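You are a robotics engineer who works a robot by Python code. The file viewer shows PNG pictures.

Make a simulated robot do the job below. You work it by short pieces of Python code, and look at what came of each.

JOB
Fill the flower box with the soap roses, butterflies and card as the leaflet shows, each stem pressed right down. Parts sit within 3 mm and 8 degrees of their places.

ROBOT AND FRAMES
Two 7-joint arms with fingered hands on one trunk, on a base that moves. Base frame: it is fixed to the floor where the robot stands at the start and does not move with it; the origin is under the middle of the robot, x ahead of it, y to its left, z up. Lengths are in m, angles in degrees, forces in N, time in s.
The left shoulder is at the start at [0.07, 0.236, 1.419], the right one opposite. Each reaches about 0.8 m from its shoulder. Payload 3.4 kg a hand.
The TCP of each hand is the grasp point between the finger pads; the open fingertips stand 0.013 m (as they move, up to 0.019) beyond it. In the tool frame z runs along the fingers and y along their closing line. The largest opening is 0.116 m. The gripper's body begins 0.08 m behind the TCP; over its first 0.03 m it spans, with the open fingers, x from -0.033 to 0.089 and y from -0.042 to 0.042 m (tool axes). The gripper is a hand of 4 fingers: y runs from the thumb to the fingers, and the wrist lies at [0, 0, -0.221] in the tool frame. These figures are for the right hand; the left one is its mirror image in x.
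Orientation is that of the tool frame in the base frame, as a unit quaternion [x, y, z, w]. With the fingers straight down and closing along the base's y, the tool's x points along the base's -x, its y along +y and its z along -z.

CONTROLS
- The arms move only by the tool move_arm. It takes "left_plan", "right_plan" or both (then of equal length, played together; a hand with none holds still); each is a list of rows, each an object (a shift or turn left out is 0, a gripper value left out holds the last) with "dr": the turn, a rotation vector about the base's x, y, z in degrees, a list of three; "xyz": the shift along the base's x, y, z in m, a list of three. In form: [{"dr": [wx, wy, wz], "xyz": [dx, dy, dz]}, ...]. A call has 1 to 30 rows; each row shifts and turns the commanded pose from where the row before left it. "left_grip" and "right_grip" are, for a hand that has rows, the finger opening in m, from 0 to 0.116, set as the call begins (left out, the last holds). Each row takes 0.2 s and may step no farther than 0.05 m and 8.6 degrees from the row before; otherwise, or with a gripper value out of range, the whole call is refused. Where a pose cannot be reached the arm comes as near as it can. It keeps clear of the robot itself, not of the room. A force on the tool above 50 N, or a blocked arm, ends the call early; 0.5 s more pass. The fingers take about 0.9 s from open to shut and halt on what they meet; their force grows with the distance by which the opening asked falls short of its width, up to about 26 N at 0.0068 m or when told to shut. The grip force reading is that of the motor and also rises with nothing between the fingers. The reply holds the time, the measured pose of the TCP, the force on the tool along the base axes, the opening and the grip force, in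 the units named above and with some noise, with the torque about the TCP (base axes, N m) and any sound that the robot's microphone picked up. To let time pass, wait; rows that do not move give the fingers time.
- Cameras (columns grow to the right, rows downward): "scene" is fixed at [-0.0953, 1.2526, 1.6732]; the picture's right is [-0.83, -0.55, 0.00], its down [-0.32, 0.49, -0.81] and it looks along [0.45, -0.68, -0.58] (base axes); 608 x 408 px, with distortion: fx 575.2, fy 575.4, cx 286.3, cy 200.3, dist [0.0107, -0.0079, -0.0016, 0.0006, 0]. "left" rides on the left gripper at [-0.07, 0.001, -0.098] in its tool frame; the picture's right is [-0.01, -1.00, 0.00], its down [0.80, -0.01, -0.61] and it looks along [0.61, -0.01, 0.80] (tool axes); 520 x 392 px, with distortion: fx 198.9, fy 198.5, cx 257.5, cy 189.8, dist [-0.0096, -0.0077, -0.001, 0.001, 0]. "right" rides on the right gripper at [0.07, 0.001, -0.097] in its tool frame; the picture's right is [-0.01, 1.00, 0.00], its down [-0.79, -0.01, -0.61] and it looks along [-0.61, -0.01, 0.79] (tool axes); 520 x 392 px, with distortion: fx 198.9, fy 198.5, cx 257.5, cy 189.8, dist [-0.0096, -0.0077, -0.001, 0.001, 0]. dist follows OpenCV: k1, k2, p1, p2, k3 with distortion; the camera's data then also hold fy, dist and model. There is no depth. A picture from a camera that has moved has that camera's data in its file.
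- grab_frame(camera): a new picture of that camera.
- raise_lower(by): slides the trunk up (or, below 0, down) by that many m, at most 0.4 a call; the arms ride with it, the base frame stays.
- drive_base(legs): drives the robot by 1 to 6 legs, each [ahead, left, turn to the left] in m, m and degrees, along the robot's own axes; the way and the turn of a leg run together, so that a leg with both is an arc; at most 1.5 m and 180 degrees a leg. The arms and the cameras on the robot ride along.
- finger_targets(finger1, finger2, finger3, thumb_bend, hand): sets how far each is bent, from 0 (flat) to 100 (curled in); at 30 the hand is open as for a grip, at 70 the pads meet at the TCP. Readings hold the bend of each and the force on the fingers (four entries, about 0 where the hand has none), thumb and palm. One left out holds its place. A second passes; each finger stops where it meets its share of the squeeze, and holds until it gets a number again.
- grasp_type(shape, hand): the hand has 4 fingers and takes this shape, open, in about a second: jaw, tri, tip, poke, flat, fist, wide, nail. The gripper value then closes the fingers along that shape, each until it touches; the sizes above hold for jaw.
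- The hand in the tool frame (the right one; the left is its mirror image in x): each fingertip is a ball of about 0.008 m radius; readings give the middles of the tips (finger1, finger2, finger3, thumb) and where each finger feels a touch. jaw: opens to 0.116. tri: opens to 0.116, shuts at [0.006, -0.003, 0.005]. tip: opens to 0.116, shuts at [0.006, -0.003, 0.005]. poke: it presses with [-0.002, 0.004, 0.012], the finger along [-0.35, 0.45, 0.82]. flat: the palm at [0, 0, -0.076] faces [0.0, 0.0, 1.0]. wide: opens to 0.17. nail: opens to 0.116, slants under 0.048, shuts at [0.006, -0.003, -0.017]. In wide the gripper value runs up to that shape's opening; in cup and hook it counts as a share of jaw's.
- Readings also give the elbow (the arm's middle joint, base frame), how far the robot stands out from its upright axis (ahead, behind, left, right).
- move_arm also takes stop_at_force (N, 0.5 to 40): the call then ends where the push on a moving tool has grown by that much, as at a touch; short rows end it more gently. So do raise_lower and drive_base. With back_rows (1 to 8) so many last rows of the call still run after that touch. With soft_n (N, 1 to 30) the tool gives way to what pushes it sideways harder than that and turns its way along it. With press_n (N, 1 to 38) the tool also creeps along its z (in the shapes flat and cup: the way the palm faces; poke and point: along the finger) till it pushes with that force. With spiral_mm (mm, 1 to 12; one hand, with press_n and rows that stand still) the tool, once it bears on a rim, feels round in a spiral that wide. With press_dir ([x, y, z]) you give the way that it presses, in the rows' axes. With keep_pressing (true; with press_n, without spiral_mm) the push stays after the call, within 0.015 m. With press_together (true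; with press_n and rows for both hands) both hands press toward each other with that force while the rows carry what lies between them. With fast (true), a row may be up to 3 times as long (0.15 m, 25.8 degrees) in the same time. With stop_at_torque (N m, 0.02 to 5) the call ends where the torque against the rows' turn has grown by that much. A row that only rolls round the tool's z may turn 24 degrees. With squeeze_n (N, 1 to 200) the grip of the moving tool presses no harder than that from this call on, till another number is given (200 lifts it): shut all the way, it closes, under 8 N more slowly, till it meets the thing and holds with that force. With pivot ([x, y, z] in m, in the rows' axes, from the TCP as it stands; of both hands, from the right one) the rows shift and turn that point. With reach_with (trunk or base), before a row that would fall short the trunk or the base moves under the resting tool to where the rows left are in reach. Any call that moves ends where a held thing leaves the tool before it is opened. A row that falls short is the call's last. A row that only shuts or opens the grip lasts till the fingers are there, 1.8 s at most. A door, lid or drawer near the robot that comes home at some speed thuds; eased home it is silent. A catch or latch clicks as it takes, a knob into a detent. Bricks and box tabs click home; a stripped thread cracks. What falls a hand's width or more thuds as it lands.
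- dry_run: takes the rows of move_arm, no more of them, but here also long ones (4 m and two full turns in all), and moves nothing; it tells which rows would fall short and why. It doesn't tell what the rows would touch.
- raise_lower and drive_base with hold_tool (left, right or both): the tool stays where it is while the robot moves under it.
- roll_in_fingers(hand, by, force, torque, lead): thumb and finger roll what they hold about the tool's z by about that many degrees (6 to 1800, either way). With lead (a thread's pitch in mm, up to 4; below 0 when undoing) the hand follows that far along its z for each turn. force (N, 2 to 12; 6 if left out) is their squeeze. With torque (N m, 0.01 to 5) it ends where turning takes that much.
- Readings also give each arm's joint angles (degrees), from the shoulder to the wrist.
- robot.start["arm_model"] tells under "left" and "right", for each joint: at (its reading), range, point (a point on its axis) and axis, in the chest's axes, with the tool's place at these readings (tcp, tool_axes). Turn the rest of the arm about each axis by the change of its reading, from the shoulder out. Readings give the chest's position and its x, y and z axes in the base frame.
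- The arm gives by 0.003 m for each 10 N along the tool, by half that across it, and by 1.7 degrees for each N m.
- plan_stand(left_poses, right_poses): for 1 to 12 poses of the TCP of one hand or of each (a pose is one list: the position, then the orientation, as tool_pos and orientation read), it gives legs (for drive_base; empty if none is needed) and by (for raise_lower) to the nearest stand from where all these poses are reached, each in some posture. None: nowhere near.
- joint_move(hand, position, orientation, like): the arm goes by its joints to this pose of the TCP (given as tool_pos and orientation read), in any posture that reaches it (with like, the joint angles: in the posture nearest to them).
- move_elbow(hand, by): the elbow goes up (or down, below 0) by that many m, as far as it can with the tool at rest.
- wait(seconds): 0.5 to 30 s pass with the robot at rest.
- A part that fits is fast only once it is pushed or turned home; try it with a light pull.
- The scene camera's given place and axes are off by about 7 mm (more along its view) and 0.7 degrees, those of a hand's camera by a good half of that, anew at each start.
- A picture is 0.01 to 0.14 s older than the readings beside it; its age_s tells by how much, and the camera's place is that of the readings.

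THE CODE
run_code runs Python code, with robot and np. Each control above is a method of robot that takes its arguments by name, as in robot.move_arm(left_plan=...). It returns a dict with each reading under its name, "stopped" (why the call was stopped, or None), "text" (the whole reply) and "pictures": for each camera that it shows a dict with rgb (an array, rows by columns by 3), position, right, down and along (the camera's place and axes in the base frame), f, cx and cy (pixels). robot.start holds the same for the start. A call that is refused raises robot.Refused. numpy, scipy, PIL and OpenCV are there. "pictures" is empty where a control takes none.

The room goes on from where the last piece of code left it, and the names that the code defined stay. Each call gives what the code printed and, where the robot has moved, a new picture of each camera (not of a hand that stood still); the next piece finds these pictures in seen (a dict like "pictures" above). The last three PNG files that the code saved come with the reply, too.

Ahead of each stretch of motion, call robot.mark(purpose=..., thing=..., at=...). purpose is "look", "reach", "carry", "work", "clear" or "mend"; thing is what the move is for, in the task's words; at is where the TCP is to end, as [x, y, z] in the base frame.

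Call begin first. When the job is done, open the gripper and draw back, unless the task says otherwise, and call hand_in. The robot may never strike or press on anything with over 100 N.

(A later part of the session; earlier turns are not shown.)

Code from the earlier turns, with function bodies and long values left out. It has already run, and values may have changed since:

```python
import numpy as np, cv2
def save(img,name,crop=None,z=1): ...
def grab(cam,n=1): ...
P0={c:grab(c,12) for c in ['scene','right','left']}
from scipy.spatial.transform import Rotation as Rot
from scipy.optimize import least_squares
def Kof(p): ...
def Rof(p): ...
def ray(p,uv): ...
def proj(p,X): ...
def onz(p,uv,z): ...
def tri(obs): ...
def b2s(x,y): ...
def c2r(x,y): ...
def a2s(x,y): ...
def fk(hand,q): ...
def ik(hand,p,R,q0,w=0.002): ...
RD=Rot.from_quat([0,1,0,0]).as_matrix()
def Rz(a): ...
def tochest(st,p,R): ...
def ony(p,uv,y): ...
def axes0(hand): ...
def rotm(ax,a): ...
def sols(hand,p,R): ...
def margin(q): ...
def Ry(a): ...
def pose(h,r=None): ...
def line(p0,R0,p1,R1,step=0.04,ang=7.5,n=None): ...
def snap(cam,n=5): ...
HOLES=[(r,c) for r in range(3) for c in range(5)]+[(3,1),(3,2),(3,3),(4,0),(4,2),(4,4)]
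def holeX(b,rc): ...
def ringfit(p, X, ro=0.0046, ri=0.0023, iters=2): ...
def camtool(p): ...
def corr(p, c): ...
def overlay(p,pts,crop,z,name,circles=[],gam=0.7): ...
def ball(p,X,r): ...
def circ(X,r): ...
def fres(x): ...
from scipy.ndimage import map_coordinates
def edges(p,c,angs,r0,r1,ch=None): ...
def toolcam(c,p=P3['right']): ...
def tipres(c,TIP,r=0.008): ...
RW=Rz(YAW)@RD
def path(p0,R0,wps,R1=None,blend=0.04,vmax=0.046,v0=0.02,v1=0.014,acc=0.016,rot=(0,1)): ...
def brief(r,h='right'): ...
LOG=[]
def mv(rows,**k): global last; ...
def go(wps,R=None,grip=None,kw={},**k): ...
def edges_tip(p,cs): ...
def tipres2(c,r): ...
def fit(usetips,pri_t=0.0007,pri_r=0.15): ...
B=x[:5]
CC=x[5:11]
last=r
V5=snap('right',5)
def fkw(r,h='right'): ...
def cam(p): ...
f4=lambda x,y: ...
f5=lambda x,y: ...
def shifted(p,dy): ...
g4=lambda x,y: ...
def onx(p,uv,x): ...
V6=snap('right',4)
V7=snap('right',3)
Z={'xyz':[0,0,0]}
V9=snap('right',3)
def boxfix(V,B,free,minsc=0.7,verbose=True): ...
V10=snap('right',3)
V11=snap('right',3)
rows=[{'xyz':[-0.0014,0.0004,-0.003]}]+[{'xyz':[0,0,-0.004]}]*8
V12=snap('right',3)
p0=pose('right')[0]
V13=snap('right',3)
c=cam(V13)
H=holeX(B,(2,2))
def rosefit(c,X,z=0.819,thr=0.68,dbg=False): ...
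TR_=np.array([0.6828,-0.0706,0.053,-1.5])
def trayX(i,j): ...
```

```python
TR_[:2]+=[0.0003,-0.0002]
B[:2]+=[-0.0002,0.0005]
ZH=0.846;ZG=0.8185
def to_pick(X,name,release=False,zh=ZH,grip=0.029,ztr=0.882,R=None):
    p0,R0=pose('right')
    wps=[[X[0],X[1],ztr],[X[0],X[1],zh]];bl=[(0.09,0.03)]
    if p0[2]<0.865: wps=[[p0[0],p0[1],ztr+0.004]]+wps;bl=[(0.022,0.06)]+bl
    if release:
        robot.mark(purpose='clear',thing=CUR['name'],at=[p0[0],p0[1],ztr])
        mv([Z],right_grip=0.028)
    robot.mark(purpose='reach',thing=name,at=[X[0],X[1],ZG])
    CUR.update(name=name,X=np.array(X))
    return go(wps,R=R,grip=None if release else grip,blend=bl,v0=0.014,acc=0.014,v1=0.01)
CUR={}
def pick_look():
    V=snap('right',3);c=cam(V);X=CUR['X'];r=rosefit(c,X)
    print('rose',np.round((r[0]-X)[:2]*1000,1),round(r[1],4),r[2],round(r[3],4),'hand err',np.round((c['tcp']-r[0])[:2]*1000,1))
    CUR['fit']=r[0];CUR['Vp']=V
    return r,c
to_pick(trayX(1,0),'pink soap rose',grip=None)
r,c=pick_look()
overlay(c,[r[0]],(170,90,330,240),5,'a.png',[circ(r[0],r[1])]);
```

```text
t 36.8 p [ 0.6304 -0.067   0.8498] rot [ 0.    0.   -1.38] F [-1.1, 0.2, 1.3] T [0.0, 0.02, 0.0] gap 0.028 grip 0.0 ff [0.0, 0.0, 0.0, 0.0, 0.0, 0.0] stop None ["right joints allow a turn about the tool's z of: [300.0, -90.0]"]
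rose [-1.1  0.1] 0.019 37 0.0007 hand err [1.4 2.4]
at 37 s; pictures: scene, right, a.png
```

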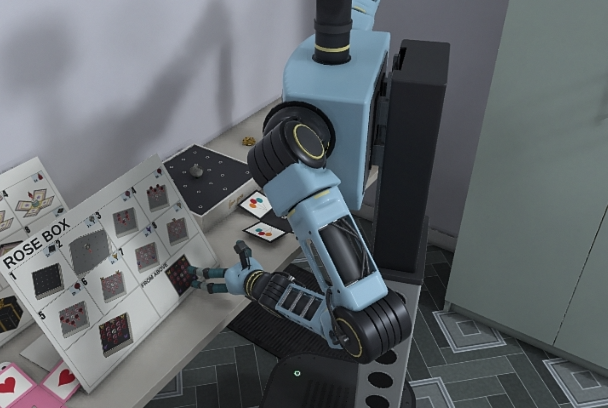

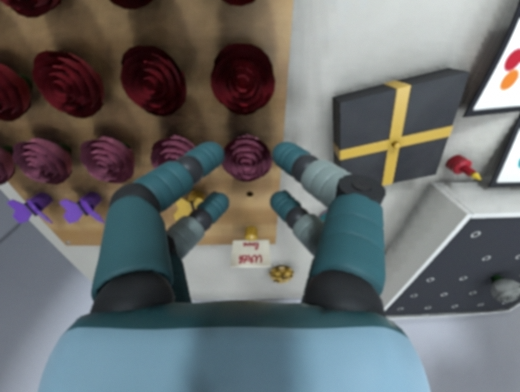

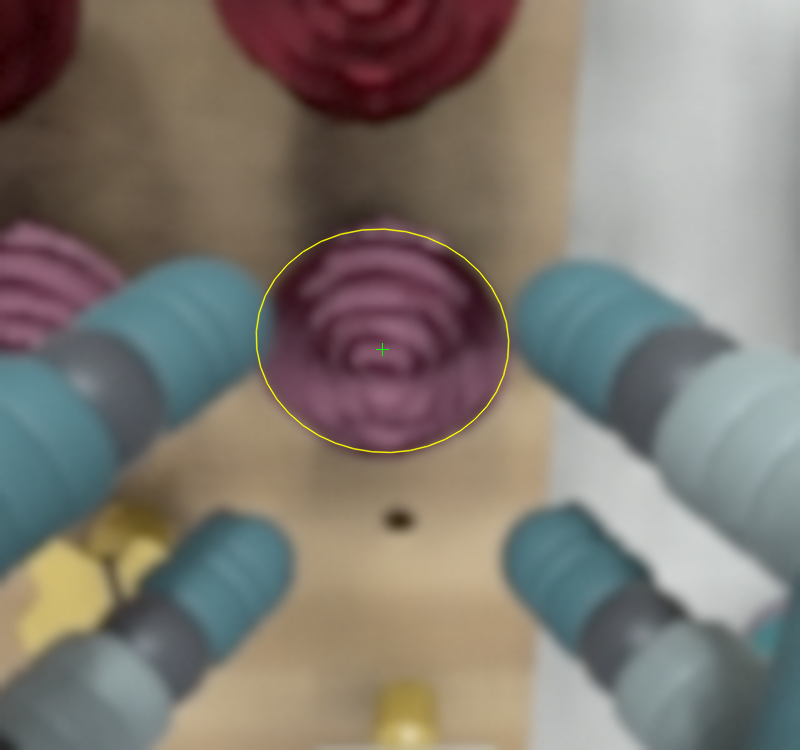

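```python
def descend_close(T=None,zg=ZG,sq=10):
    if T is None: T=0.7*(CUR['fit']+[0.0008,0,0])+0.3*CUR['X']
    p0,R0=pose('right');d=np.array([T[0],T[1],zg])-p0
    rv=np.degrees(Rot.from_matrix(RW@R0.T).as_rotvec()); rv=rv*(np.abs(rv)>0.3)
    rows=[{'xyz':[d[0],d[1],d[2]*0.25],'dr':rv.tolist()}]+[{'xyz':[0,0,d[2]*0.25]}]*3
    r=mv(rows,stop_at_force=4)
    if r['stopped']: raise Exception('touch on descent')
    r=mv([Z],right_grip=0.0,squeeze_n=sq)
    CUR['grasp']=pose('right')[0];print('   grasp err',np.round((CUR['grasp']-[T[0],T[1],zg])*1000,1),r['right_fingertips'],r.get('right_mean force'))
    return r
def stemtip(V):
    img=V['avg'];x0,x1,y0,y1=238,264,141,166
    a=img[y0:y1,x0:x1];g=np.minimum(a[...,1]-a[...,0],a[...,1]-a[...,2])/(a.sum(2)+30)
    m=g.max()
    if m<0.035: return None
    w=np.clip(g-0.5*m,0,None);yy,xx=np.mgrid[y0:y1,x0:x1]
    u=(w*xx).sum()/w.sum();v=(w*yy).sum()/w.sum()
    vv=np.arange(y0,y1-1,0.1);pr=map_coordinates(g,[vv-y0,np.full_like(vv,u-x0)],order=1);i=pr.argmax()
    j=i
    while j>0 and pr[j]>0.45*pr[i]: j-=1
    return u,v,vv[j],m
for V in (V9,V10,V11): print(stemtip(V))
descend_close()
```

```text
(np.float64(250.98275026648685), np.float64(153.78129552391002), np.float64(151.29999999999941), np.float32(0.13414633))
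(np.float64(251.05367251478614), np.float64(153.63501763002), np.float64(150.69999999999945), np.float32(0.0962801))
(np.float64(251.11644453577082), np.float64(153.78197691195857), np.float64(150.79999999999944), np.float32(0.07783018))
t 38.5 p [ 0.6312 -0.0714  0.8176] rot [ 0.11  0.   -1.38] F [0.0, 0.2, 0.0] T [0.0, 0.02, -0.01] gap 0.028 grip 0.0 ff [0.0, 0.0, 0.0, 0.0, 0.0, 0.0] stop None ["right joints allow a turn about the tool's z of: [300.0, -100.0]"]
t 39.9 p [ 0.6314 -0.0714  0.8175] rot [ 0.11  0.   -1.38] F [-0.5, -0.5, -0.6] T [0.01, 0.03, 0.0] gap 0.0088 grip 8.8 ff [4.6, 12.5, 3.1, 0.0, 12.3, 0.0] stop None ["right joints allow a turn about the tool's z of: [300.0, -100.0]"]
   grasp err [ 1.5 -2.  -1. ] [[0.0186, 0.0114, 0.0027], [-0.0188, 0.0114, 0.004], [-0.0191, -0.0102, 0.0031], [0.0202, -0.0101, 0.0039]] [0.02, -0.03, -0.03]
at 40 s; pictures: scene, right
```

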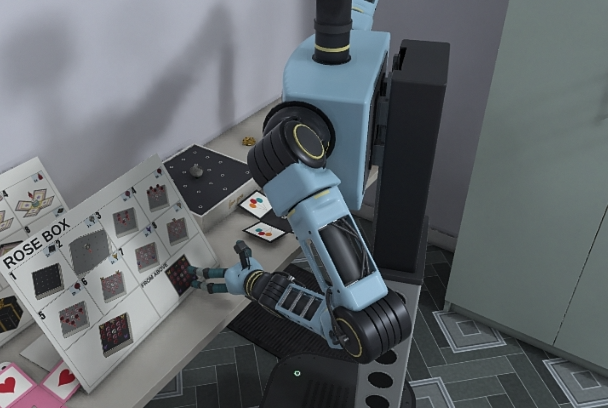

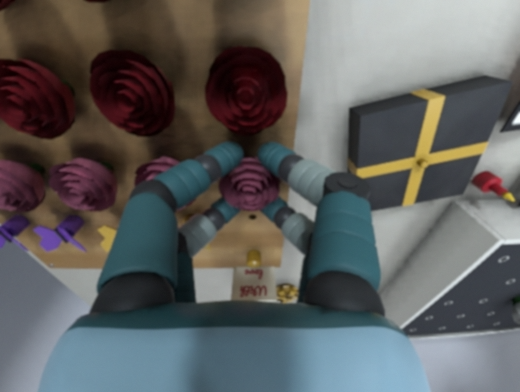

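```python
CMD=pose('right')[0]+np.array([-0.0008,0.0008,0.0]);EBAR=np.array([0.0011,0.0002,0]);ELOG=[]
def mv(rows,**k):
    global last,CMD
    last=robot.move_arm(right_plan=rows,**k);LOG.append({a:b for a,b in last.items() if a!='pictures'})
    d=np.sum([r.get('xyz',[0,0,0]) for r in rows],0);CMD=CMD+d;p=pose('right')[0]
    if last['stopped']: CMD[2]=p[2]
    ELOG.append((d,CMD-p,p));brief(last);return last
def brief(r,h='right'):
    p,R=pose(h,r);e=np.degrees(Rot.from_matrix(R@RD.T).as_rotvec())
    extra=[l[:60] for l in r['text'].split('\n') if not(l.startswith(('left_','right_','right joints','time_s','trunk','robot x','stands','chest')))]
    print('t',r['time_s'],'p',p,'E',np.round((CMD-p)*1000,1),'rot',np.round(e,1),'F',r[h+'_ft_force'],'gap',r[h+'_finger_gap'],'ff',r[h+'_finger forces'],extra)
def bias(rho):
    E=CMD-pose('right')[0];return (1-rho)*(EBAR-E)
def go(wps,R=None,grip=None,kw={},rho=0.0,**k):
    p0,R0=pose('right');wps=[np.array(w,float) for w in wps];b=bias(rho)
    for i in range(len(wps)):
        if np.linalg.norm((wps[i]-p0)[:2])>1e-6 or len(wps)==1: wps[i]=wps[i]+b
    rows=path(p0,R0,wps,RW if R is None else R,**k)
    kw=dict(kw)
    if grip is not None: kw['right_grip']=grip
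    return mv(rows,**kw)
ZT=0.911;ZP=0.869
def carry(k,zp=ZP,R=None,off=(0,0,0),rot=(0,1)):
    H=holeX(B,k)+off;p0=pose('right')[0];CUR['k']=k
    robot.mark(purpose='carry',thing=CUR['name'],at=[H[0],H[1],0.834])
    return go([[p0[0],p0[1],ZT],[H[0],H[1],ZT],[H[0],H[1],zp]],R=R,blend=[(0.052,0.09),(0.07,0.026)],v0=0.01,acc=0.012,v1=0.008,rot=rot)
FREE=[k for k in HOLES if k!=(2,2)]
def place_look(name='a.png'):
    V=snap('right',4);c=cam(V);k=CUR['k'];CUR['Vh']=V
    o=boxfix(V,B,FREE,minsc=0.78,verbose=False)
    w=np.array([1/(0.5+np.hypot(a[0][0]-k[0],a[0][1]-k[1]))**2 for a in o])
    d=(w[:,None]*np.array([a[2] for a in o])).sum(0)/w.sum() if len(o) else np.zeros(3)
    H=holeX(B,k)+d
    s_=stemtip(V);L=CUR['grasp'][2]-0.8166+0.0487
    if s_:
        dd=ray(toolcam(CC),[s_[0],s_[2]])[0];q=toolcam(CC);tt=q['position']+dd*(L-q['position'][2])/dd[2]
    else: tt=np.array([0,0,L])
    tip=c['tcp']+c['Rt']@tt
    CUR['err']=(tip-H);CUR['tt']=tt
    print('holes',len(o),'off',np.round(d[:2]*1000,1),'stem px',None if s_ is None else np.round(s_,2),'tip in tool',np.round(tt*1000,1),'tip-hole',np.round((tip-H)*1000,1))
    if name: overlay(c,[H,[H[0],H[1],tip[2]]],(215,115,290,200),10,name)
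    return CUR['err']
carry((1,1));place_look()
save(snap('left',3)['rgb'],'b.png',(280,0,420,70),8)
```

```text
t 44.8 p [0.8888 0.3211 0.8701] E [ 0.  -0.1 -1.1] rot [ 0.   0.1 -1.6] F [-0.2, 0.6, 0.2] gap 0.0043 ff [6.4, 13.8, 6.3, 0.1, 14.4, 0.0] []
holes 9 off [ 0.5 -0.7] stem px None tip in tool [ 0.   0.  49.6] tip-hole [0.6 1.  8.1]
at 45 s; pictures: scene, right, a.png, b.png
```

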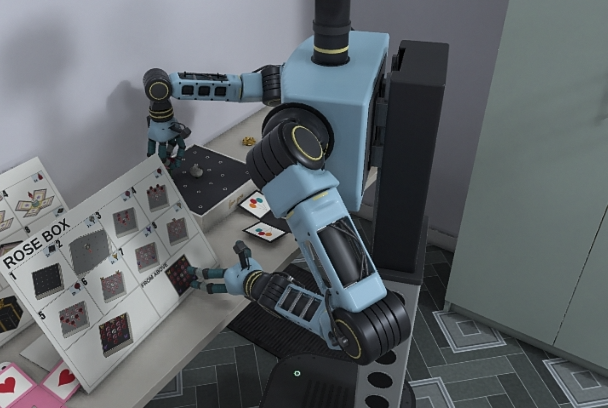

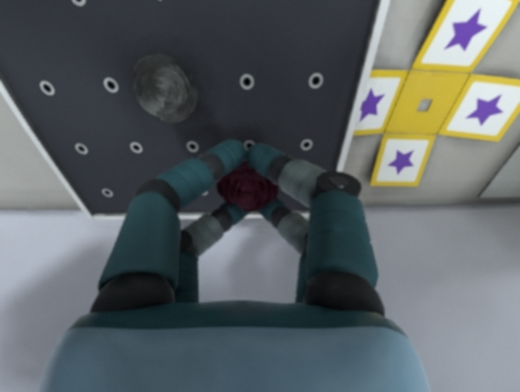

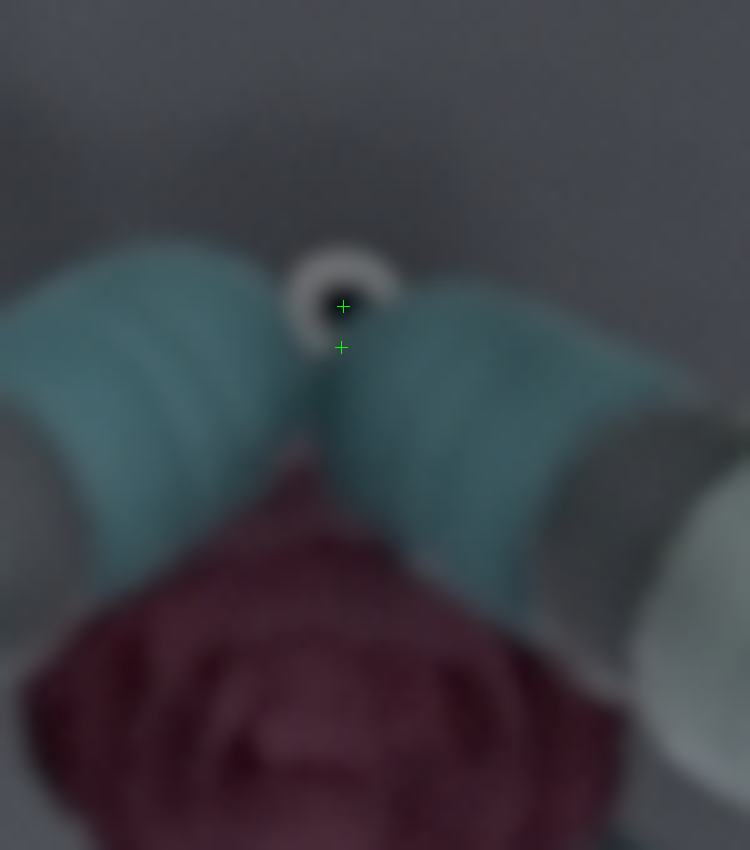

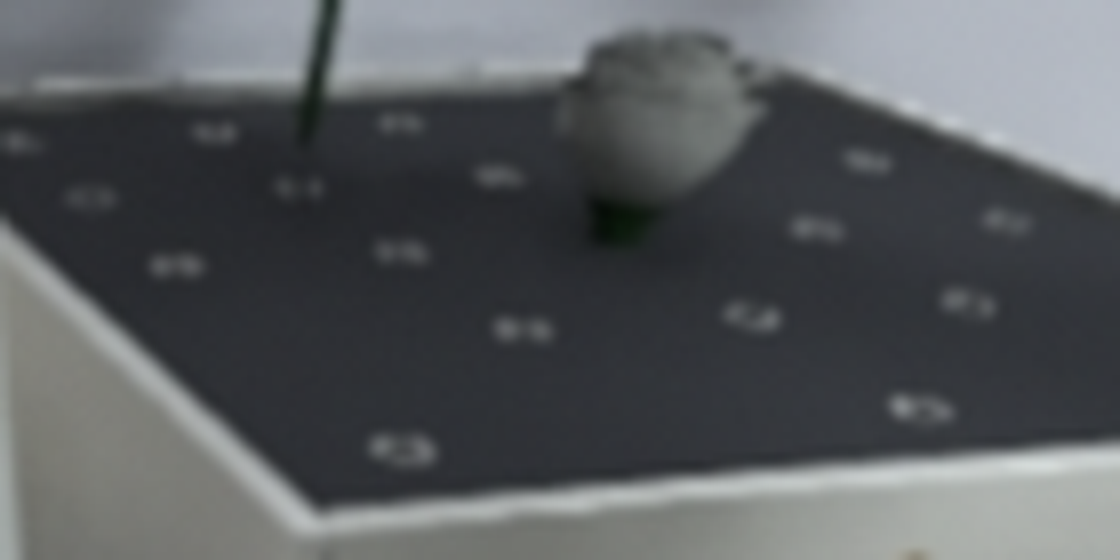

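```python
def insert(err=None,gain=0.7,zend=None,f=6):
    err=CUR['err'] if err is None else np.array(err)
    p0=pose('right')[0];zs=CUR['grasp'][2]-0.7934+0.8124   # TCP height with the collar on the foam
    zend=zs-0.006 if zend is None else zend
    rows=[{'xyz':[-gain*err[0],-gain*err[1],-0.004]}];z=p0[2]-0.004
    while z>zend+1e-4:
        st_=0.003 if (z>zs+0.021 or z<zs+0.005) else 0.005
        st_=min(st_,z-zend);rows.append({'xyz':[0,0,-st_]});z-=st_
    robot.mark(purpose='work',thing=CUR['name'],at=[p0[0]-err[0],p0[1]-err[1],zs])
    r=mv(rows,stop_at_force=f)
    dz=pose('right')[0][2]-zs;ok=('snap' in r['text']) and dz<0.001
    print('   below seat %.1f mm'%(-dz*1000),'snap' in r['text'],'OK' if ok else 'CHECK')
    if ok and CUR['k'] in FREE: FREE.remove(CUR['k'])
    return ok
insert()
save(snap('left',3)['rgb'],'b.png',(280,0,420,70),8)
```

```text
t 47.6 p [0.89   0.3201 0.8335] E [-1.6  0.2  0. ] rot [ 0.   0.2 -1.6] F [0.0, 1.6, 3.7] gap 0.0034 ff [8.4, 16.6, 8.1, 0.1, 16.7, 0.0] ['heard: snap', 'stopped in row 11 (right hand): the force on the tool change']
   below seat 3.0 mm True OK
at 48 s; pictures: scene, right, b.png
```

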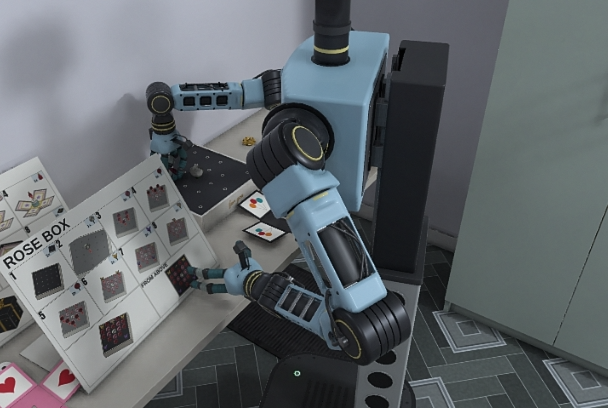

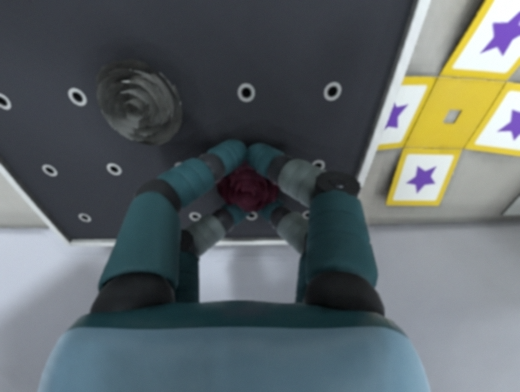

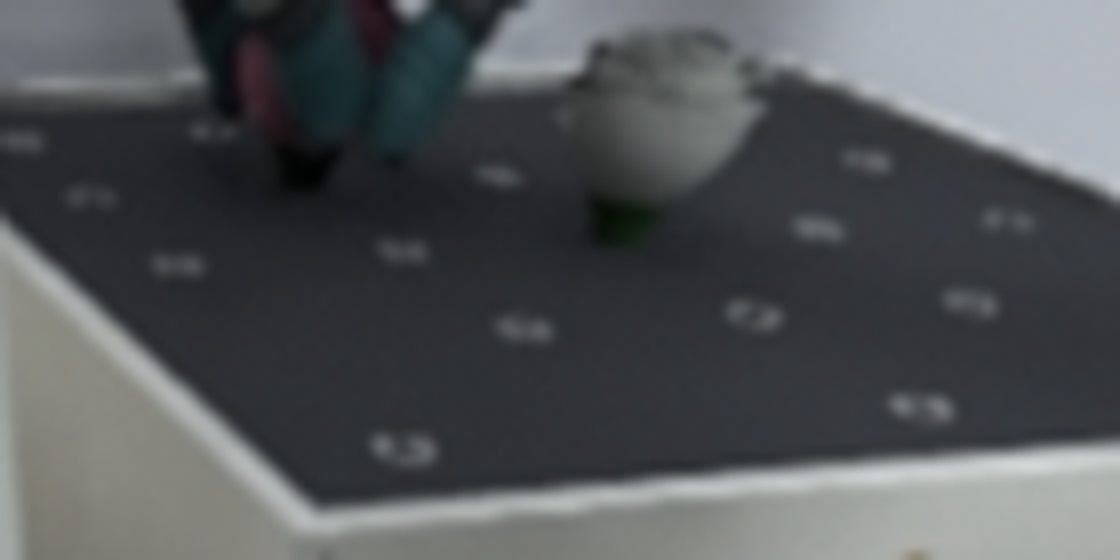

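```python
def descend_close(T=None,zg=ZG,sq=8):
    if T is None: T=0.7*(CUR['fit']+[0.0008,0,0])+0.3*CUR['X']
    p0,R0=pose('right');d=np.array([T[0],T[1],zg])-p0+bias(0.4)
    rv=np.degrees(Rot.from_matrix(RW@R0.T).as_rotvec()); rv=rv*(np.abs(rv)>0.4)
    rows=[{'xyz':[d[0],d[1],d[2]*0.25],'dr':rv.tolist()}]+[{'xyz':[0,0,d[2]*0.25]}]*3
    r=mv(rows,stop_at_force=4)
    if r['stopped']: raise Exception('touch on descent')
    r=mv([Z],right_grip=0.0,squeeze_n=sq)
    CUR['grasp']=pose('right')[0];CUR['gerr']=CUR['grasp']-[T[0],T[1],zg];print('   grasp err',np.round(CUR['gerr']*1000,1),r['right_fingertips'],r.get('right_mean force'))
    ff=r['right_finger forces']
    if sum(ff)<8: raise Exception('no grip')
    return r
def fetch(ij,k,name):
    to_pick(trayX(*ij),name,release=True)
    r,c=pick_look()
    if np.linalg.norm((r[0]-CUR['X'])[:2])>0.004: raise Exception('rose not where expected')
    descend_close()
    carry(k);e=place_look()
    save(snap('left',3)['rgb'],'b.png',(270,0,450,75),6)
    return e
fetch((1,1),(1,3),'pink soap rose')
```

```text
t 48.9 p [0.889  0.319  0.8326] E [-0.6  1.3  0.9] rot [ 0.   0.1 -1.6] F [-0.4, 0.0, -0.7] gap 0.0299 ff [0.0, 0.1, 0.0, 0.0, 0.0, 0.0] []
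t 53.1 p [ 0.6288 -0.1217  0.847 ] E [ 1.  -0.5 -1. ] rot [ 0.   0.1 -1.1] F [0.6, 0.1, -0.3] gap 0.0294 ff [0.0, 0.0, 0.0, 0.0, 0.0, 0.0] []
rose [-0.3  1.5] 0.019 40 0.0009 hand err [ 0.3 -0.8]
t 55.4 p [ 0.6279 -0.122   0.8182] E [ 2.3  0.6 -0.1] rot [ 0.   0.1 -1.1] F [0.7, 0.2, -1.0] gap 0.0294 ff [0.1, 0.1, 0.1, 0.0, 0.0, 0.0] []
t 56.6 p [ 0.6279 -0.1221  0.8182] E [ 2.3  0.7 -0.1] rot [ 0.  -0.1 -1.3] F [0.9, 0.5, -0.3] gap 0.0133 ff [5.9, 6.7, 5.7, 0.1, 6.1, 0.0] []
   grasp err [-1.2 -0.8 -0.3] [[0.0189, 0.0144, 0.0044], [-0.0186, 0.0124, 0.0041], [-0.0187, -0.0135, 0.0049], [0.0196, -0.0124, 0.0044]] [0.15, -0.14, 0.02]
t 60.9 p [0.8849 0.2223 0.8678] E [1.4 0.7 1.2] rot [-0.3  0.1 -1.6] F [0.2, -0.7, -0.8] gap 0.0134 ff [7.9, 6.7, 8.1, 0.0, 8.9, 0.0] []
holes 8 off [ 0.2 -0.4] stem px [249.87 152.3  148.5    0.14] tip in tool [ 0.9 -0.  50.3] tip-hole [-1.4 -0.2  5.1]
at 61 s; pictures: scene, right, a.png, b.png
```

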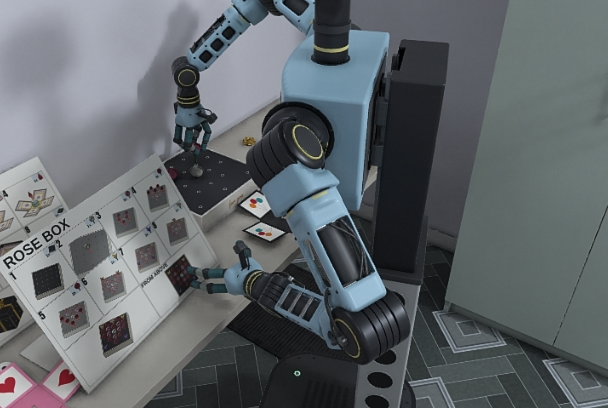

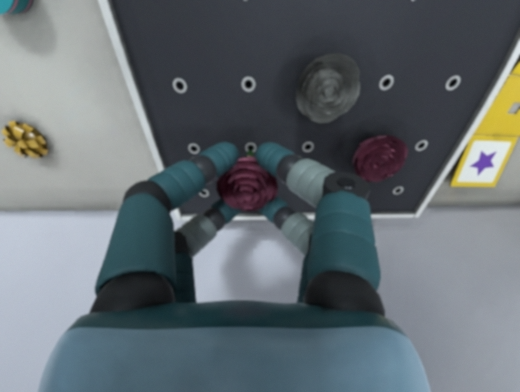

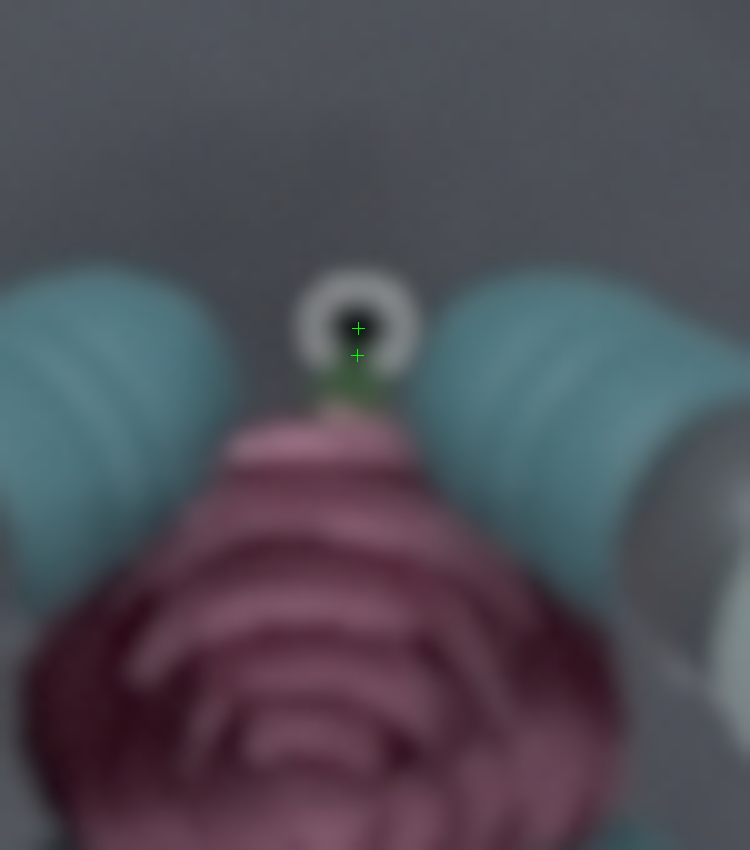

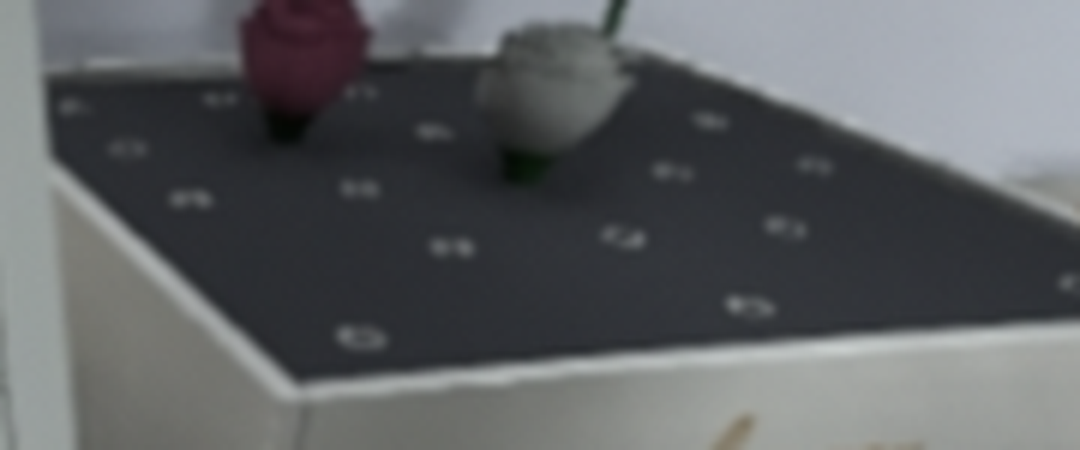

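```python
ok=insert(gain=0.6)
if ok: fetch((1,2),(2,1),'pink soap rose')
```

```text
t 63.5 p [0.8861 0.2224 0.8345] E [ 1.1  0.8 -2.1] rot [-0.3  0.1 -1.6] F [1.1, 2.0, 4.6] gap 0.0131 ff [8.2, 8.1, 8.4, 0.1, 8.2, 0.1] ['heard: snap']
   below seat 2.7 mm True OK
t 65.5 p [0.8862 0.2227 0.8357] E [ 1.   0.5 -3.3] rot [-0.3  0.1 -1.6] F [-0.4, -0.3, 0.2] gap 0.0295 ff [0.0, 0.0, 0.0, 0.1, 0.1, 0.1] []
t 69.7 p [ 0.6277 -0.1738  0.8452] E [ 0.7 -1.4  0.8] rot [ 0.5 -0.2 -1.6] F [-0.4, -0.4, -0.4] gap 0.0294 ff [0.0, 0.1, 0.0, 0.1, 0.0, 0.1] []
rose [-1.4  0.2] 0.0193 36 0.001 hand err [1.8 1.4]
t 71.2 p [ 0.6285 -0.1737  0.8185] E [-0.7 -2.   0.3] rot [-0.2 -0.1 -1.6] F [0.6, -0.7, 0.2] gap 0.0294 ff [0.0, 0.0, 0.1, 0.1, 0.0, 0.1] []
t 72.4 p [ 0.6284 -0.1738  0.8185] E [-0.6 -1.9  0.3] rot [-0.2 -0.1 -1.6] F [0.0, -0.2, -0.5] gap 0.0135 ff [7.5, 5.1, 6.2, 0.0, 4.9, 0.0] []
   grasp err [1.5 1.4 0. ] [[0.0187, 0.0148, 0.004], [-0.019, 0.0121, 0.0041], [-0.019, -0.0109, 0.0041], [0.0175, -0.0138, 0.0036]] [-0.19, 0.03, 0.17]
t 77.9 p [0.8388 0.3223 0.8697] E [ 1.  -0.1 -0.7] rot [-0.2  0.  -1.6] F [0.6, -0.9, -0.4] gap 0.0159 ff [10.7, 6.1, 8.3, 0.0, 6.5, 0.1] []
holes 7 off [ 0.3 -0.3] stem px [250.48 151.71 148.4    0.09] tip in tool [ 0.8  0.5 50.6] tip-hole [-0.9  1.1  6.7]
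at 78 s; pictures: scene, right, a.png, b.png
```

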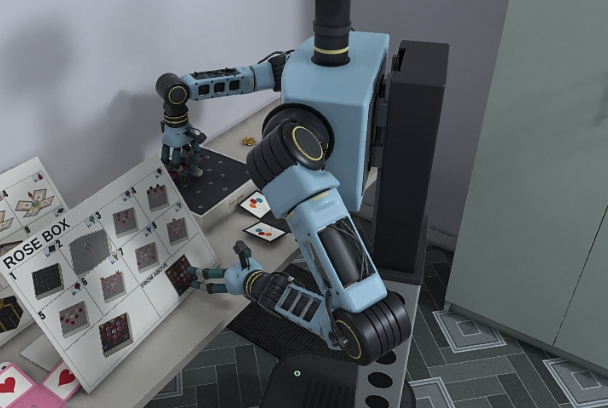

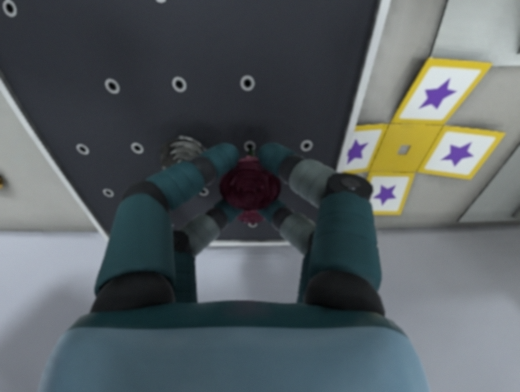

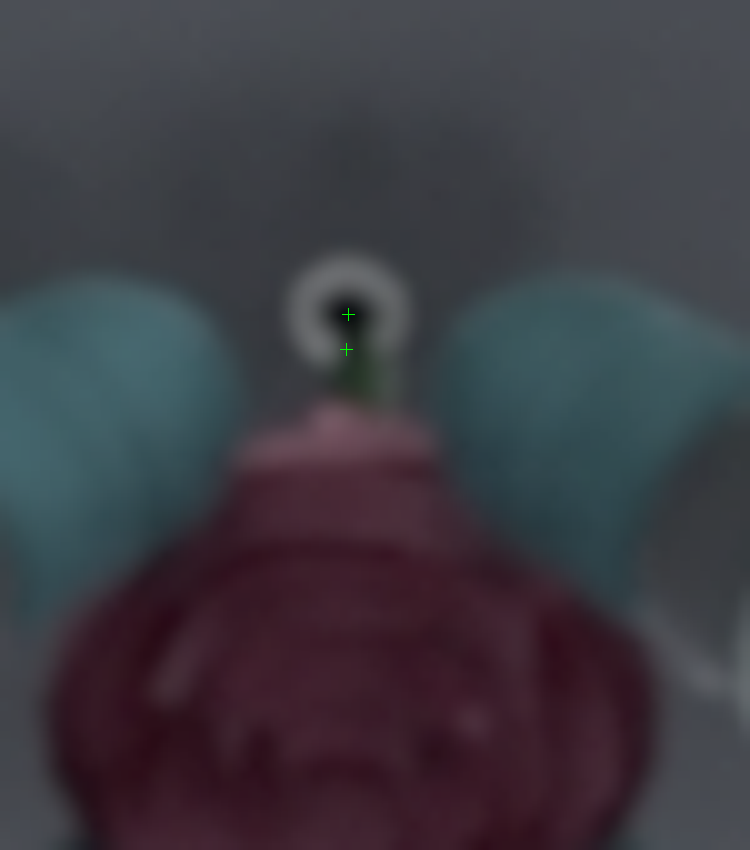

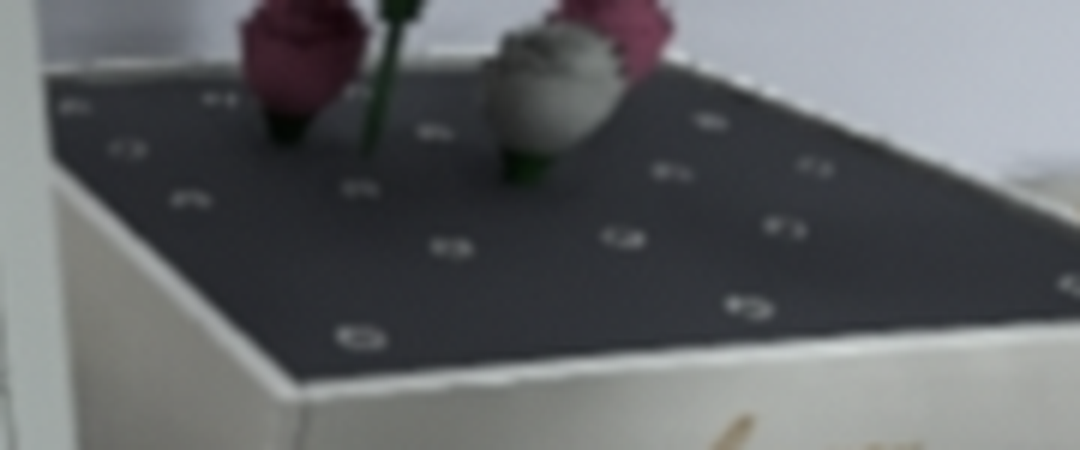

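```python
def insert(err=None,gain=0.6,zend=None,f=7):
    err=CUR['err'] if err is None else np.array(err)
    p0=pose('right')[0];zs=CUR['grasp'][2]-0.7934+0.8124   # TCP height with the collar on the foam
    zend=zs-0.011 if zend is None else zend
    rows=[{'xyz':[-gain*err[0],-gain*err[1],-0.004]}];z=p0[2]-0.004
    while z>zend+1e-4:
        st_=0.003 if (z>zs+0.021 or z<zs+0.002) else 0.005
        st_=min(st_,z-zend);rows.append({'xyz':[0,0,-st_]});z-=st_
    robot.mark(purpose='work',thing=CUR['name'],at=[p0[0]-err[0],p0[1]-err[1],zs])
    r=mv(rows,stop_at_force=f)
    dz=pose('right')[0][2]-zs;ok=('snap' in r['text']) and dz<0.001
    print('   below seat %.1f mm'%(-dz*1000),'snap' in r['text'],'OK' if ok else 'CHECK')
    if ok and CUR['k'] in FREE: FREE.remove(CUR['k'])
    return ok
import inspect
L0=0.0503
def place_look(name='a.png'):
    V=snap('right',4);c=cam(V);k=CUR['k'];CUR['Vh']=V
    o=boxfix(V,B,FREE,minsc=0.76,verbose=False)
    w=np.array([1/(0.5+np.hypot(a[0][0]-k[0],a[0][1]-k[1]))**2 for a in o])
    d=(w[:,None]*np.array([a[2] for a in o])).sum(0)/w.sum() if len(o) else np.zeros(3)
    H=holeX(B,k)+d
    s_=stemtip(V);L=CUR['grasp'][2]-0.8166+L0
    if s_:
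        dd=ray(toolcam(CC),[s_[0],s_[2]])[0];q=toolcam(CC);tt=q['position']+dd*(L-q['position'][2])/dd[2]
    else: tt=np.array([0,0,L])
    tip=c['tcp']+c['Rt']@tt
    CUR['err']=(tip-H);CUR['tt']=tt
    print('holes',len(o),'off',np.round(d[:2]*1000,1),'stem px',None if s_ is None else np.round(s_,2),'tip in tool',np.round(tt*1000,1),'tip-hole',np.round((tip-H)*1000,1))
    if name: overlay(c,[H,[H[0],H[1],tip[2]]],(215,115,290,200),8,name)
    VIEWS.append((V,list(FREE)))
    return CUR['err']
VIEWS=[]
ok=insert(err=[-0.0002,0.0011,0])
if ok: fetch((1,3),(2,3),'pink soap rose')
```

```text
t 80.6 p [0.84   0.321  0.8341] E [-0.   0.6  0. ] rot [-0.2  0.  -1.6] F [2.9, -0.4, 0.1] gap 0.0138 ff [10.4, 6.9, 10.1, 0.0, 6.8, 0.0] ['heard: snap', 'stopped in row 11 (right hand): the force on the tool change']
   below seat 3.4 mm True OK
t 81.8 p [0.8381 0.3212 0.8336] E [1.9 0.4 0.5] rot [ 0.  -0.1 -1.5] F [-0.1, -0.4, 0.3] gap 0.0283 ff [0.0, 0.0, 0.1, 0.0, 0.0, 0.0] []
t 85.8 p [ 0.6251 -0.2286  0.8464] E [ 2.   0.4 -0.4] rot [ 0.   0.2 -1.4] F [0.1, -0.5, -0.4] gap 0.0273 ff [0.1, 0.0, 0.1, 0.0, 0.0, 0.1] []
rose [-1.7 -0.3] 0.0192 37 0.0009 hand err [0.8 0.1]
t 87.5 p [ 0.6252 -0.2289  0.8193] E [ 1.6  0.6 -1. ] rot [ 0.   0.2 -1.4] F [0.3, -0.5, 0.3] gap 0.0273 ff [0.1, 0.1, 0.1, 0.1, 0.1, 0.1] []
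t 89.3 p [ 0.6252 -0.2303  0.8193] E [ 1.6  2.  -1. ] rot [ 0.   0.2 -1.4] F [0.2, -0.4, 0.4] gap 0.0121 ff [10.2, 3.9, 10.0, 0.0, 2.0, 0.1] []
   grasp err [-0.1 -1.7  0.8] [[0.0185, 0.0146, 0.0041], [-0.0194, 0.0074, 0.0015], [-0.0192, -0.0114, 0.0039], [0.0185, -0.0077, 0.0016]] [0.0, -0.02, 0.14]
t 93.7 p [0.8387 0.2237 0.8698] E [-1.3  0.6 -0.8] rot [-0.1 -0.1 -1.6] F [-0.7, 0.1, -1.0] gap 0.0115 ff [9.4, 3.6, 9.3, 0.0, 2.6, 0.1] []
holes 8 off [-0.1 -0.5] stem px [250.36 152.02 149.5    0.11] tip in tool [-1.3  0.3 53. ] tip-hole [4.  0.4 4.4]
at 94 s; pictures: scene, right, a.png, b.png
```

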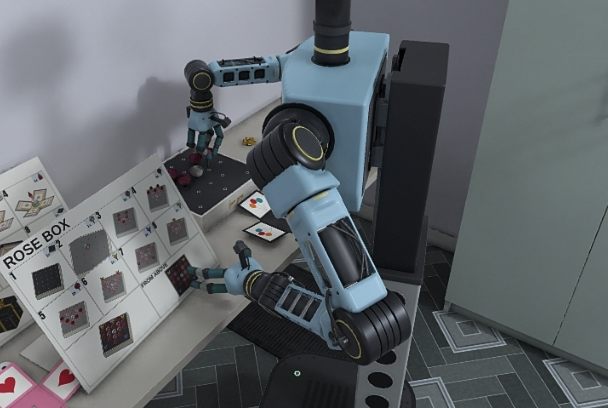

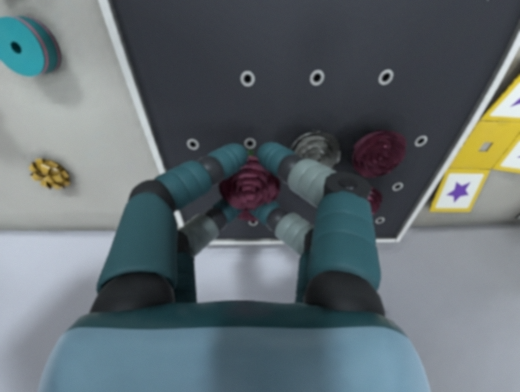

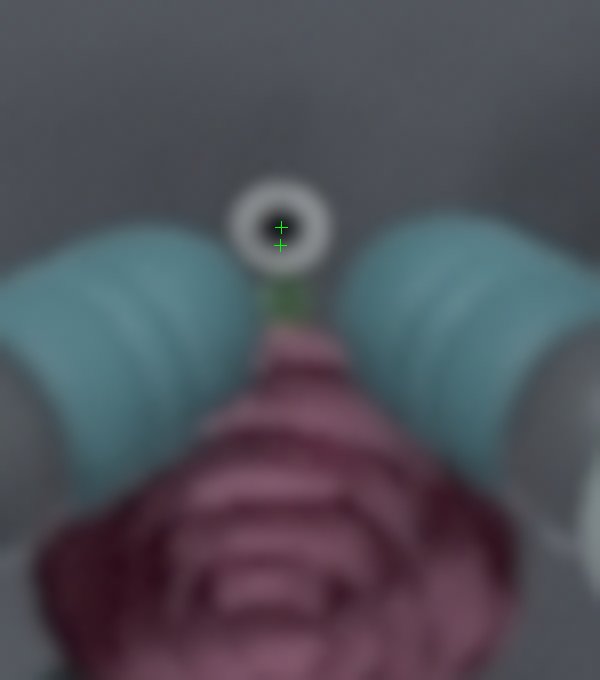

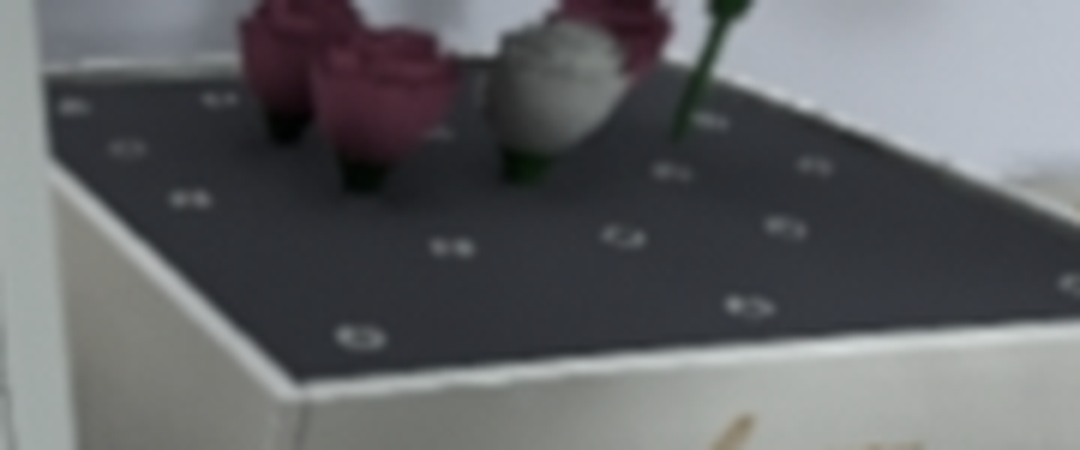

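```python
L0=0.0490
def adjust(err=None,dz=-0.003,gain=0.9):
    err=CUR['err'] if err is None else err
    mv([{'xyz':[-gain*err[0]/2,-gain*err[1]/2,dz/2]}]*2)
    return place_look()
e=adjust([0.0033,0.0004])
save(snap('left',3)['rgb'],'b.png',(270,0,450,75),6)
```

```text
t 94.3 p [0.8358 0.2232 0.868 ] E [-1.4  0.7 -2. ] rot [-0.1 -0.1 -1.6] F [0.3, 0.7, -0.4] gap 0.0115 ff [9.4, 3.6, 9.3, 0.0, 2.7, 0.0] []
holes 7 off [0.5 0.3] stem px [250.11 151.54 148.     0.14] tip in tool [ 0.7  0.2 51.7] tip-hole [-1.5 -1.   3.9]
at 94 s; pictures: scene, right, a.png, b.png
```

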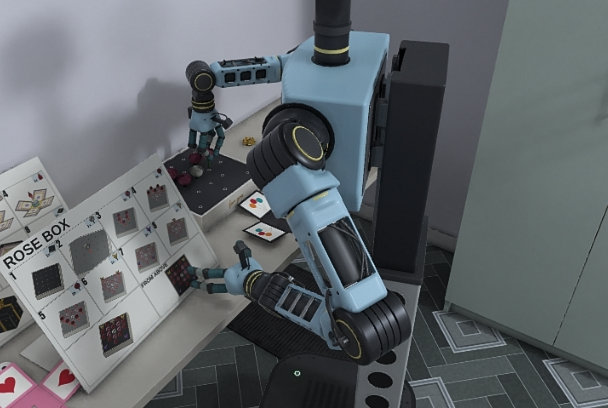

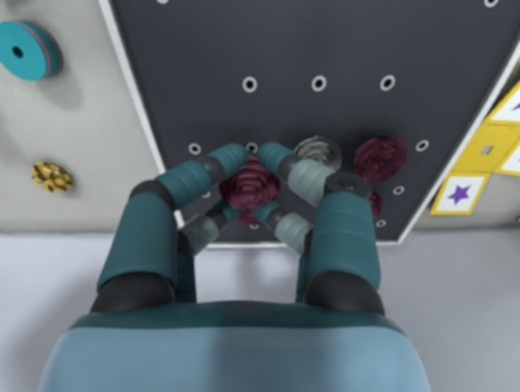

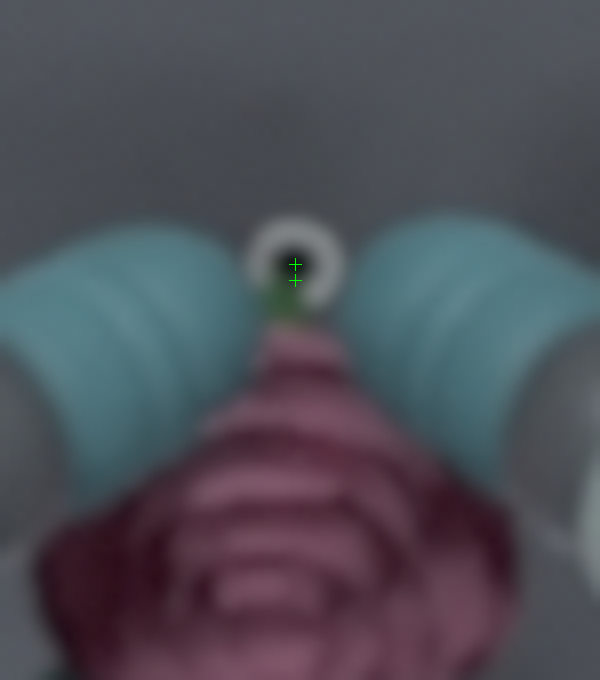

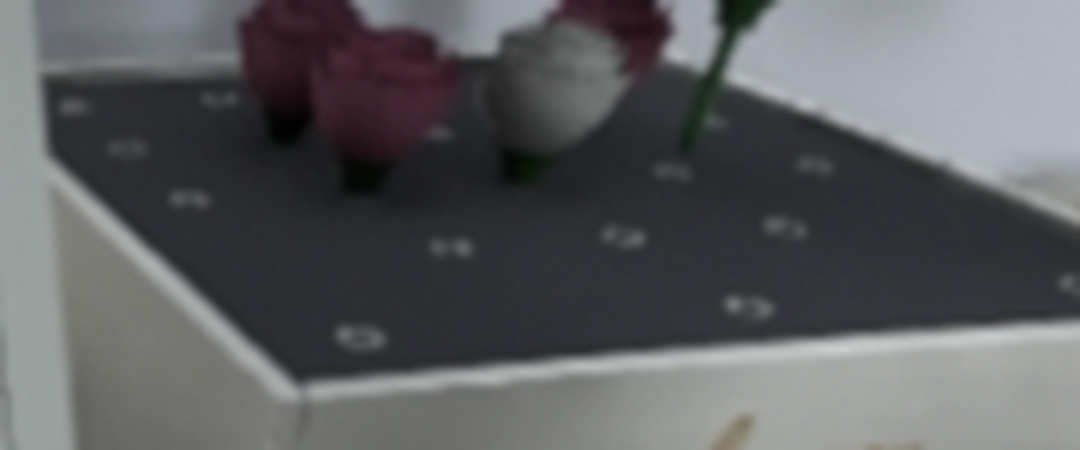

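```python
def place_look(name='a.png'):
    V=snap('right',4);c=cam(V);k=CUR['k'];CUR['Vh']=V
    o=boxfix(V,B,FREE,minsc=0.76,verbose=False)
    w=np.array([1/(0.5+np.hypot(a[0][0]-k[0],a[0][1]-k[1]))**2 for a in o])
    d=(w[:,None]*np.array([a[2] for a in o])).sum(0)/w.sum() if len(o) else np.zeros(3)
    H=holeX(B,k)+d
    s_=stemtip(V);L=CUR['grasp'][2]-0.8166+L0
    if s_:
        dd=ray(toolcam(CC),[s_[0],s_[2]])[0];q=toolcam(CC);tt=q['position']+dd*(L-q['position'][2])/dd[2]
        tt[0]*=0.6
    else: tt=np.array([0,0,L])
    tip=c['tcp']+c['Rt']@tt
    CUR['err']=(tip-H);CUR['tt']=tt
    print('holes',len(o),'off',np.round(d[:2]*1000,1),'stem px',None if s_ is None else np.round(s_,2),'tip in tool',np.round(tt*1000,1),'tip-hole',np.round((tip-H)*1000,1))
    if name: overlay(c,[H,[H[0],H[1],tip[2]]],(215,115,290,200),8,name)
    VIEWS.append((V,list(FREE)))
    return CUR['err']
L0=0.0494;ZP=0.871
def carry(k,zp=None,R=None,off=(0,0,0),rot=(0,1)):
    H=holeX(B,k)+off;p0=pose('right')[0];CUR['k']=k;zp=zp or ZP
    robot.mark(purpose='carry',thing=CUR['name'],at=[H[0],H[1],0.834])
    return go([[p0[0],p0[1],ZT],[H[0],H[1],ZT],[H[0],H[1],zp]],R=R,blend=[(0.052,0.09),(0.07,0.026)],v0=0.01,acc=0.012,v1=0.008,rot=rot)
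EBAR=np.array([0.0006,0.0002,-0.0005])
ok=insert(err=[-0.0012,-0.0012,0],gain=0.8)
if ok: fetch((1,4),(3,2),'pink soap rose')
```

```text
t 97.0 p [0.837  0.2235 0.8348] E [-1.7  1.4  0. ] rot [-0.1 -0.1 -1.6] F [3.8, -0.4, 0.2] gap 0.0121 ff [9.8, 4.7, 11.3, 0.0, 2.6, 0.0] ['heard: snap', 'stopped in row 11 (right hand): the force on the tool change']
   below seat 3.5 mm True OK
t 98.1 p [0.8365 0.2243 0.835 ] E [-1.2  0.6 -0.2] rot [-0.1 -0.1 -1.6] F [-0.1, 0.1, 0.4] gap 0.029 ff [0.0, 0.0, 0.1, 0.0, 0.0, 0.0] []
t 102.0 p [ 0.6227 -0.2823  0.8447] E [2.5 1.2 0.8] rot [ 0.2  0.  -1.5] F [-0.2, 0.7, 0.1] gap 0.0281 ff [0.0, 0.0, 0.0, 0.0, 0.0, 0.0] []
rose [-2.3  0.6] 0.019 40 0.0009 hand err [ 0.5 -1.6]
t 103.6 p [ 0.6229 -0.2817  0.8186] E [ 1.9  1.4 -0.1] rot [ 0.2 -0.1 -1.5] F [0.2, -0.4, 0.0] gap 0.0281 ff [0.0, 0.1, 0.1, 0.0, 0.0, 0.0] []
t 105.5 p [ 0.6227 -0.2799  0.8186] E [ 2.1 -0.4 -0.1] rot [ 0.2 -0.1 -1.5] F [-0.5, 0.1, -0.4] gap 0.0115 ff [2.4, 9.2, 2.4, 0.0, 8.8, 0.0] []
   grasp err [-0.8  1.   0.1] [[0.0185, 0.0075, 0.0018], [-0.0191, 0.0114, 0.0034], [-0.0191, -0.0071, 0.0018], [0.0201, -0.0122, 0.0044]] [-0.14, -0.1, 0.02]
t 109.6 p [0.7876 0.2748 0.8683] E [ 1.5 -0.3  2.2] rot [-0.1  0.2 -1.3] F [0.1, 0.2, -0.5] gap 0.013 ff [1.5, 11.2, 2.7, 0.0, 11.8, 0.1] []
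holes 6 off [-0.3  0.9] stem px None tip in tool [ 0.   0.  51.4] tip-hole [-0.7 -0.3  4.5]
at 110 s; pictures: scene, right, a.png, b.png
```

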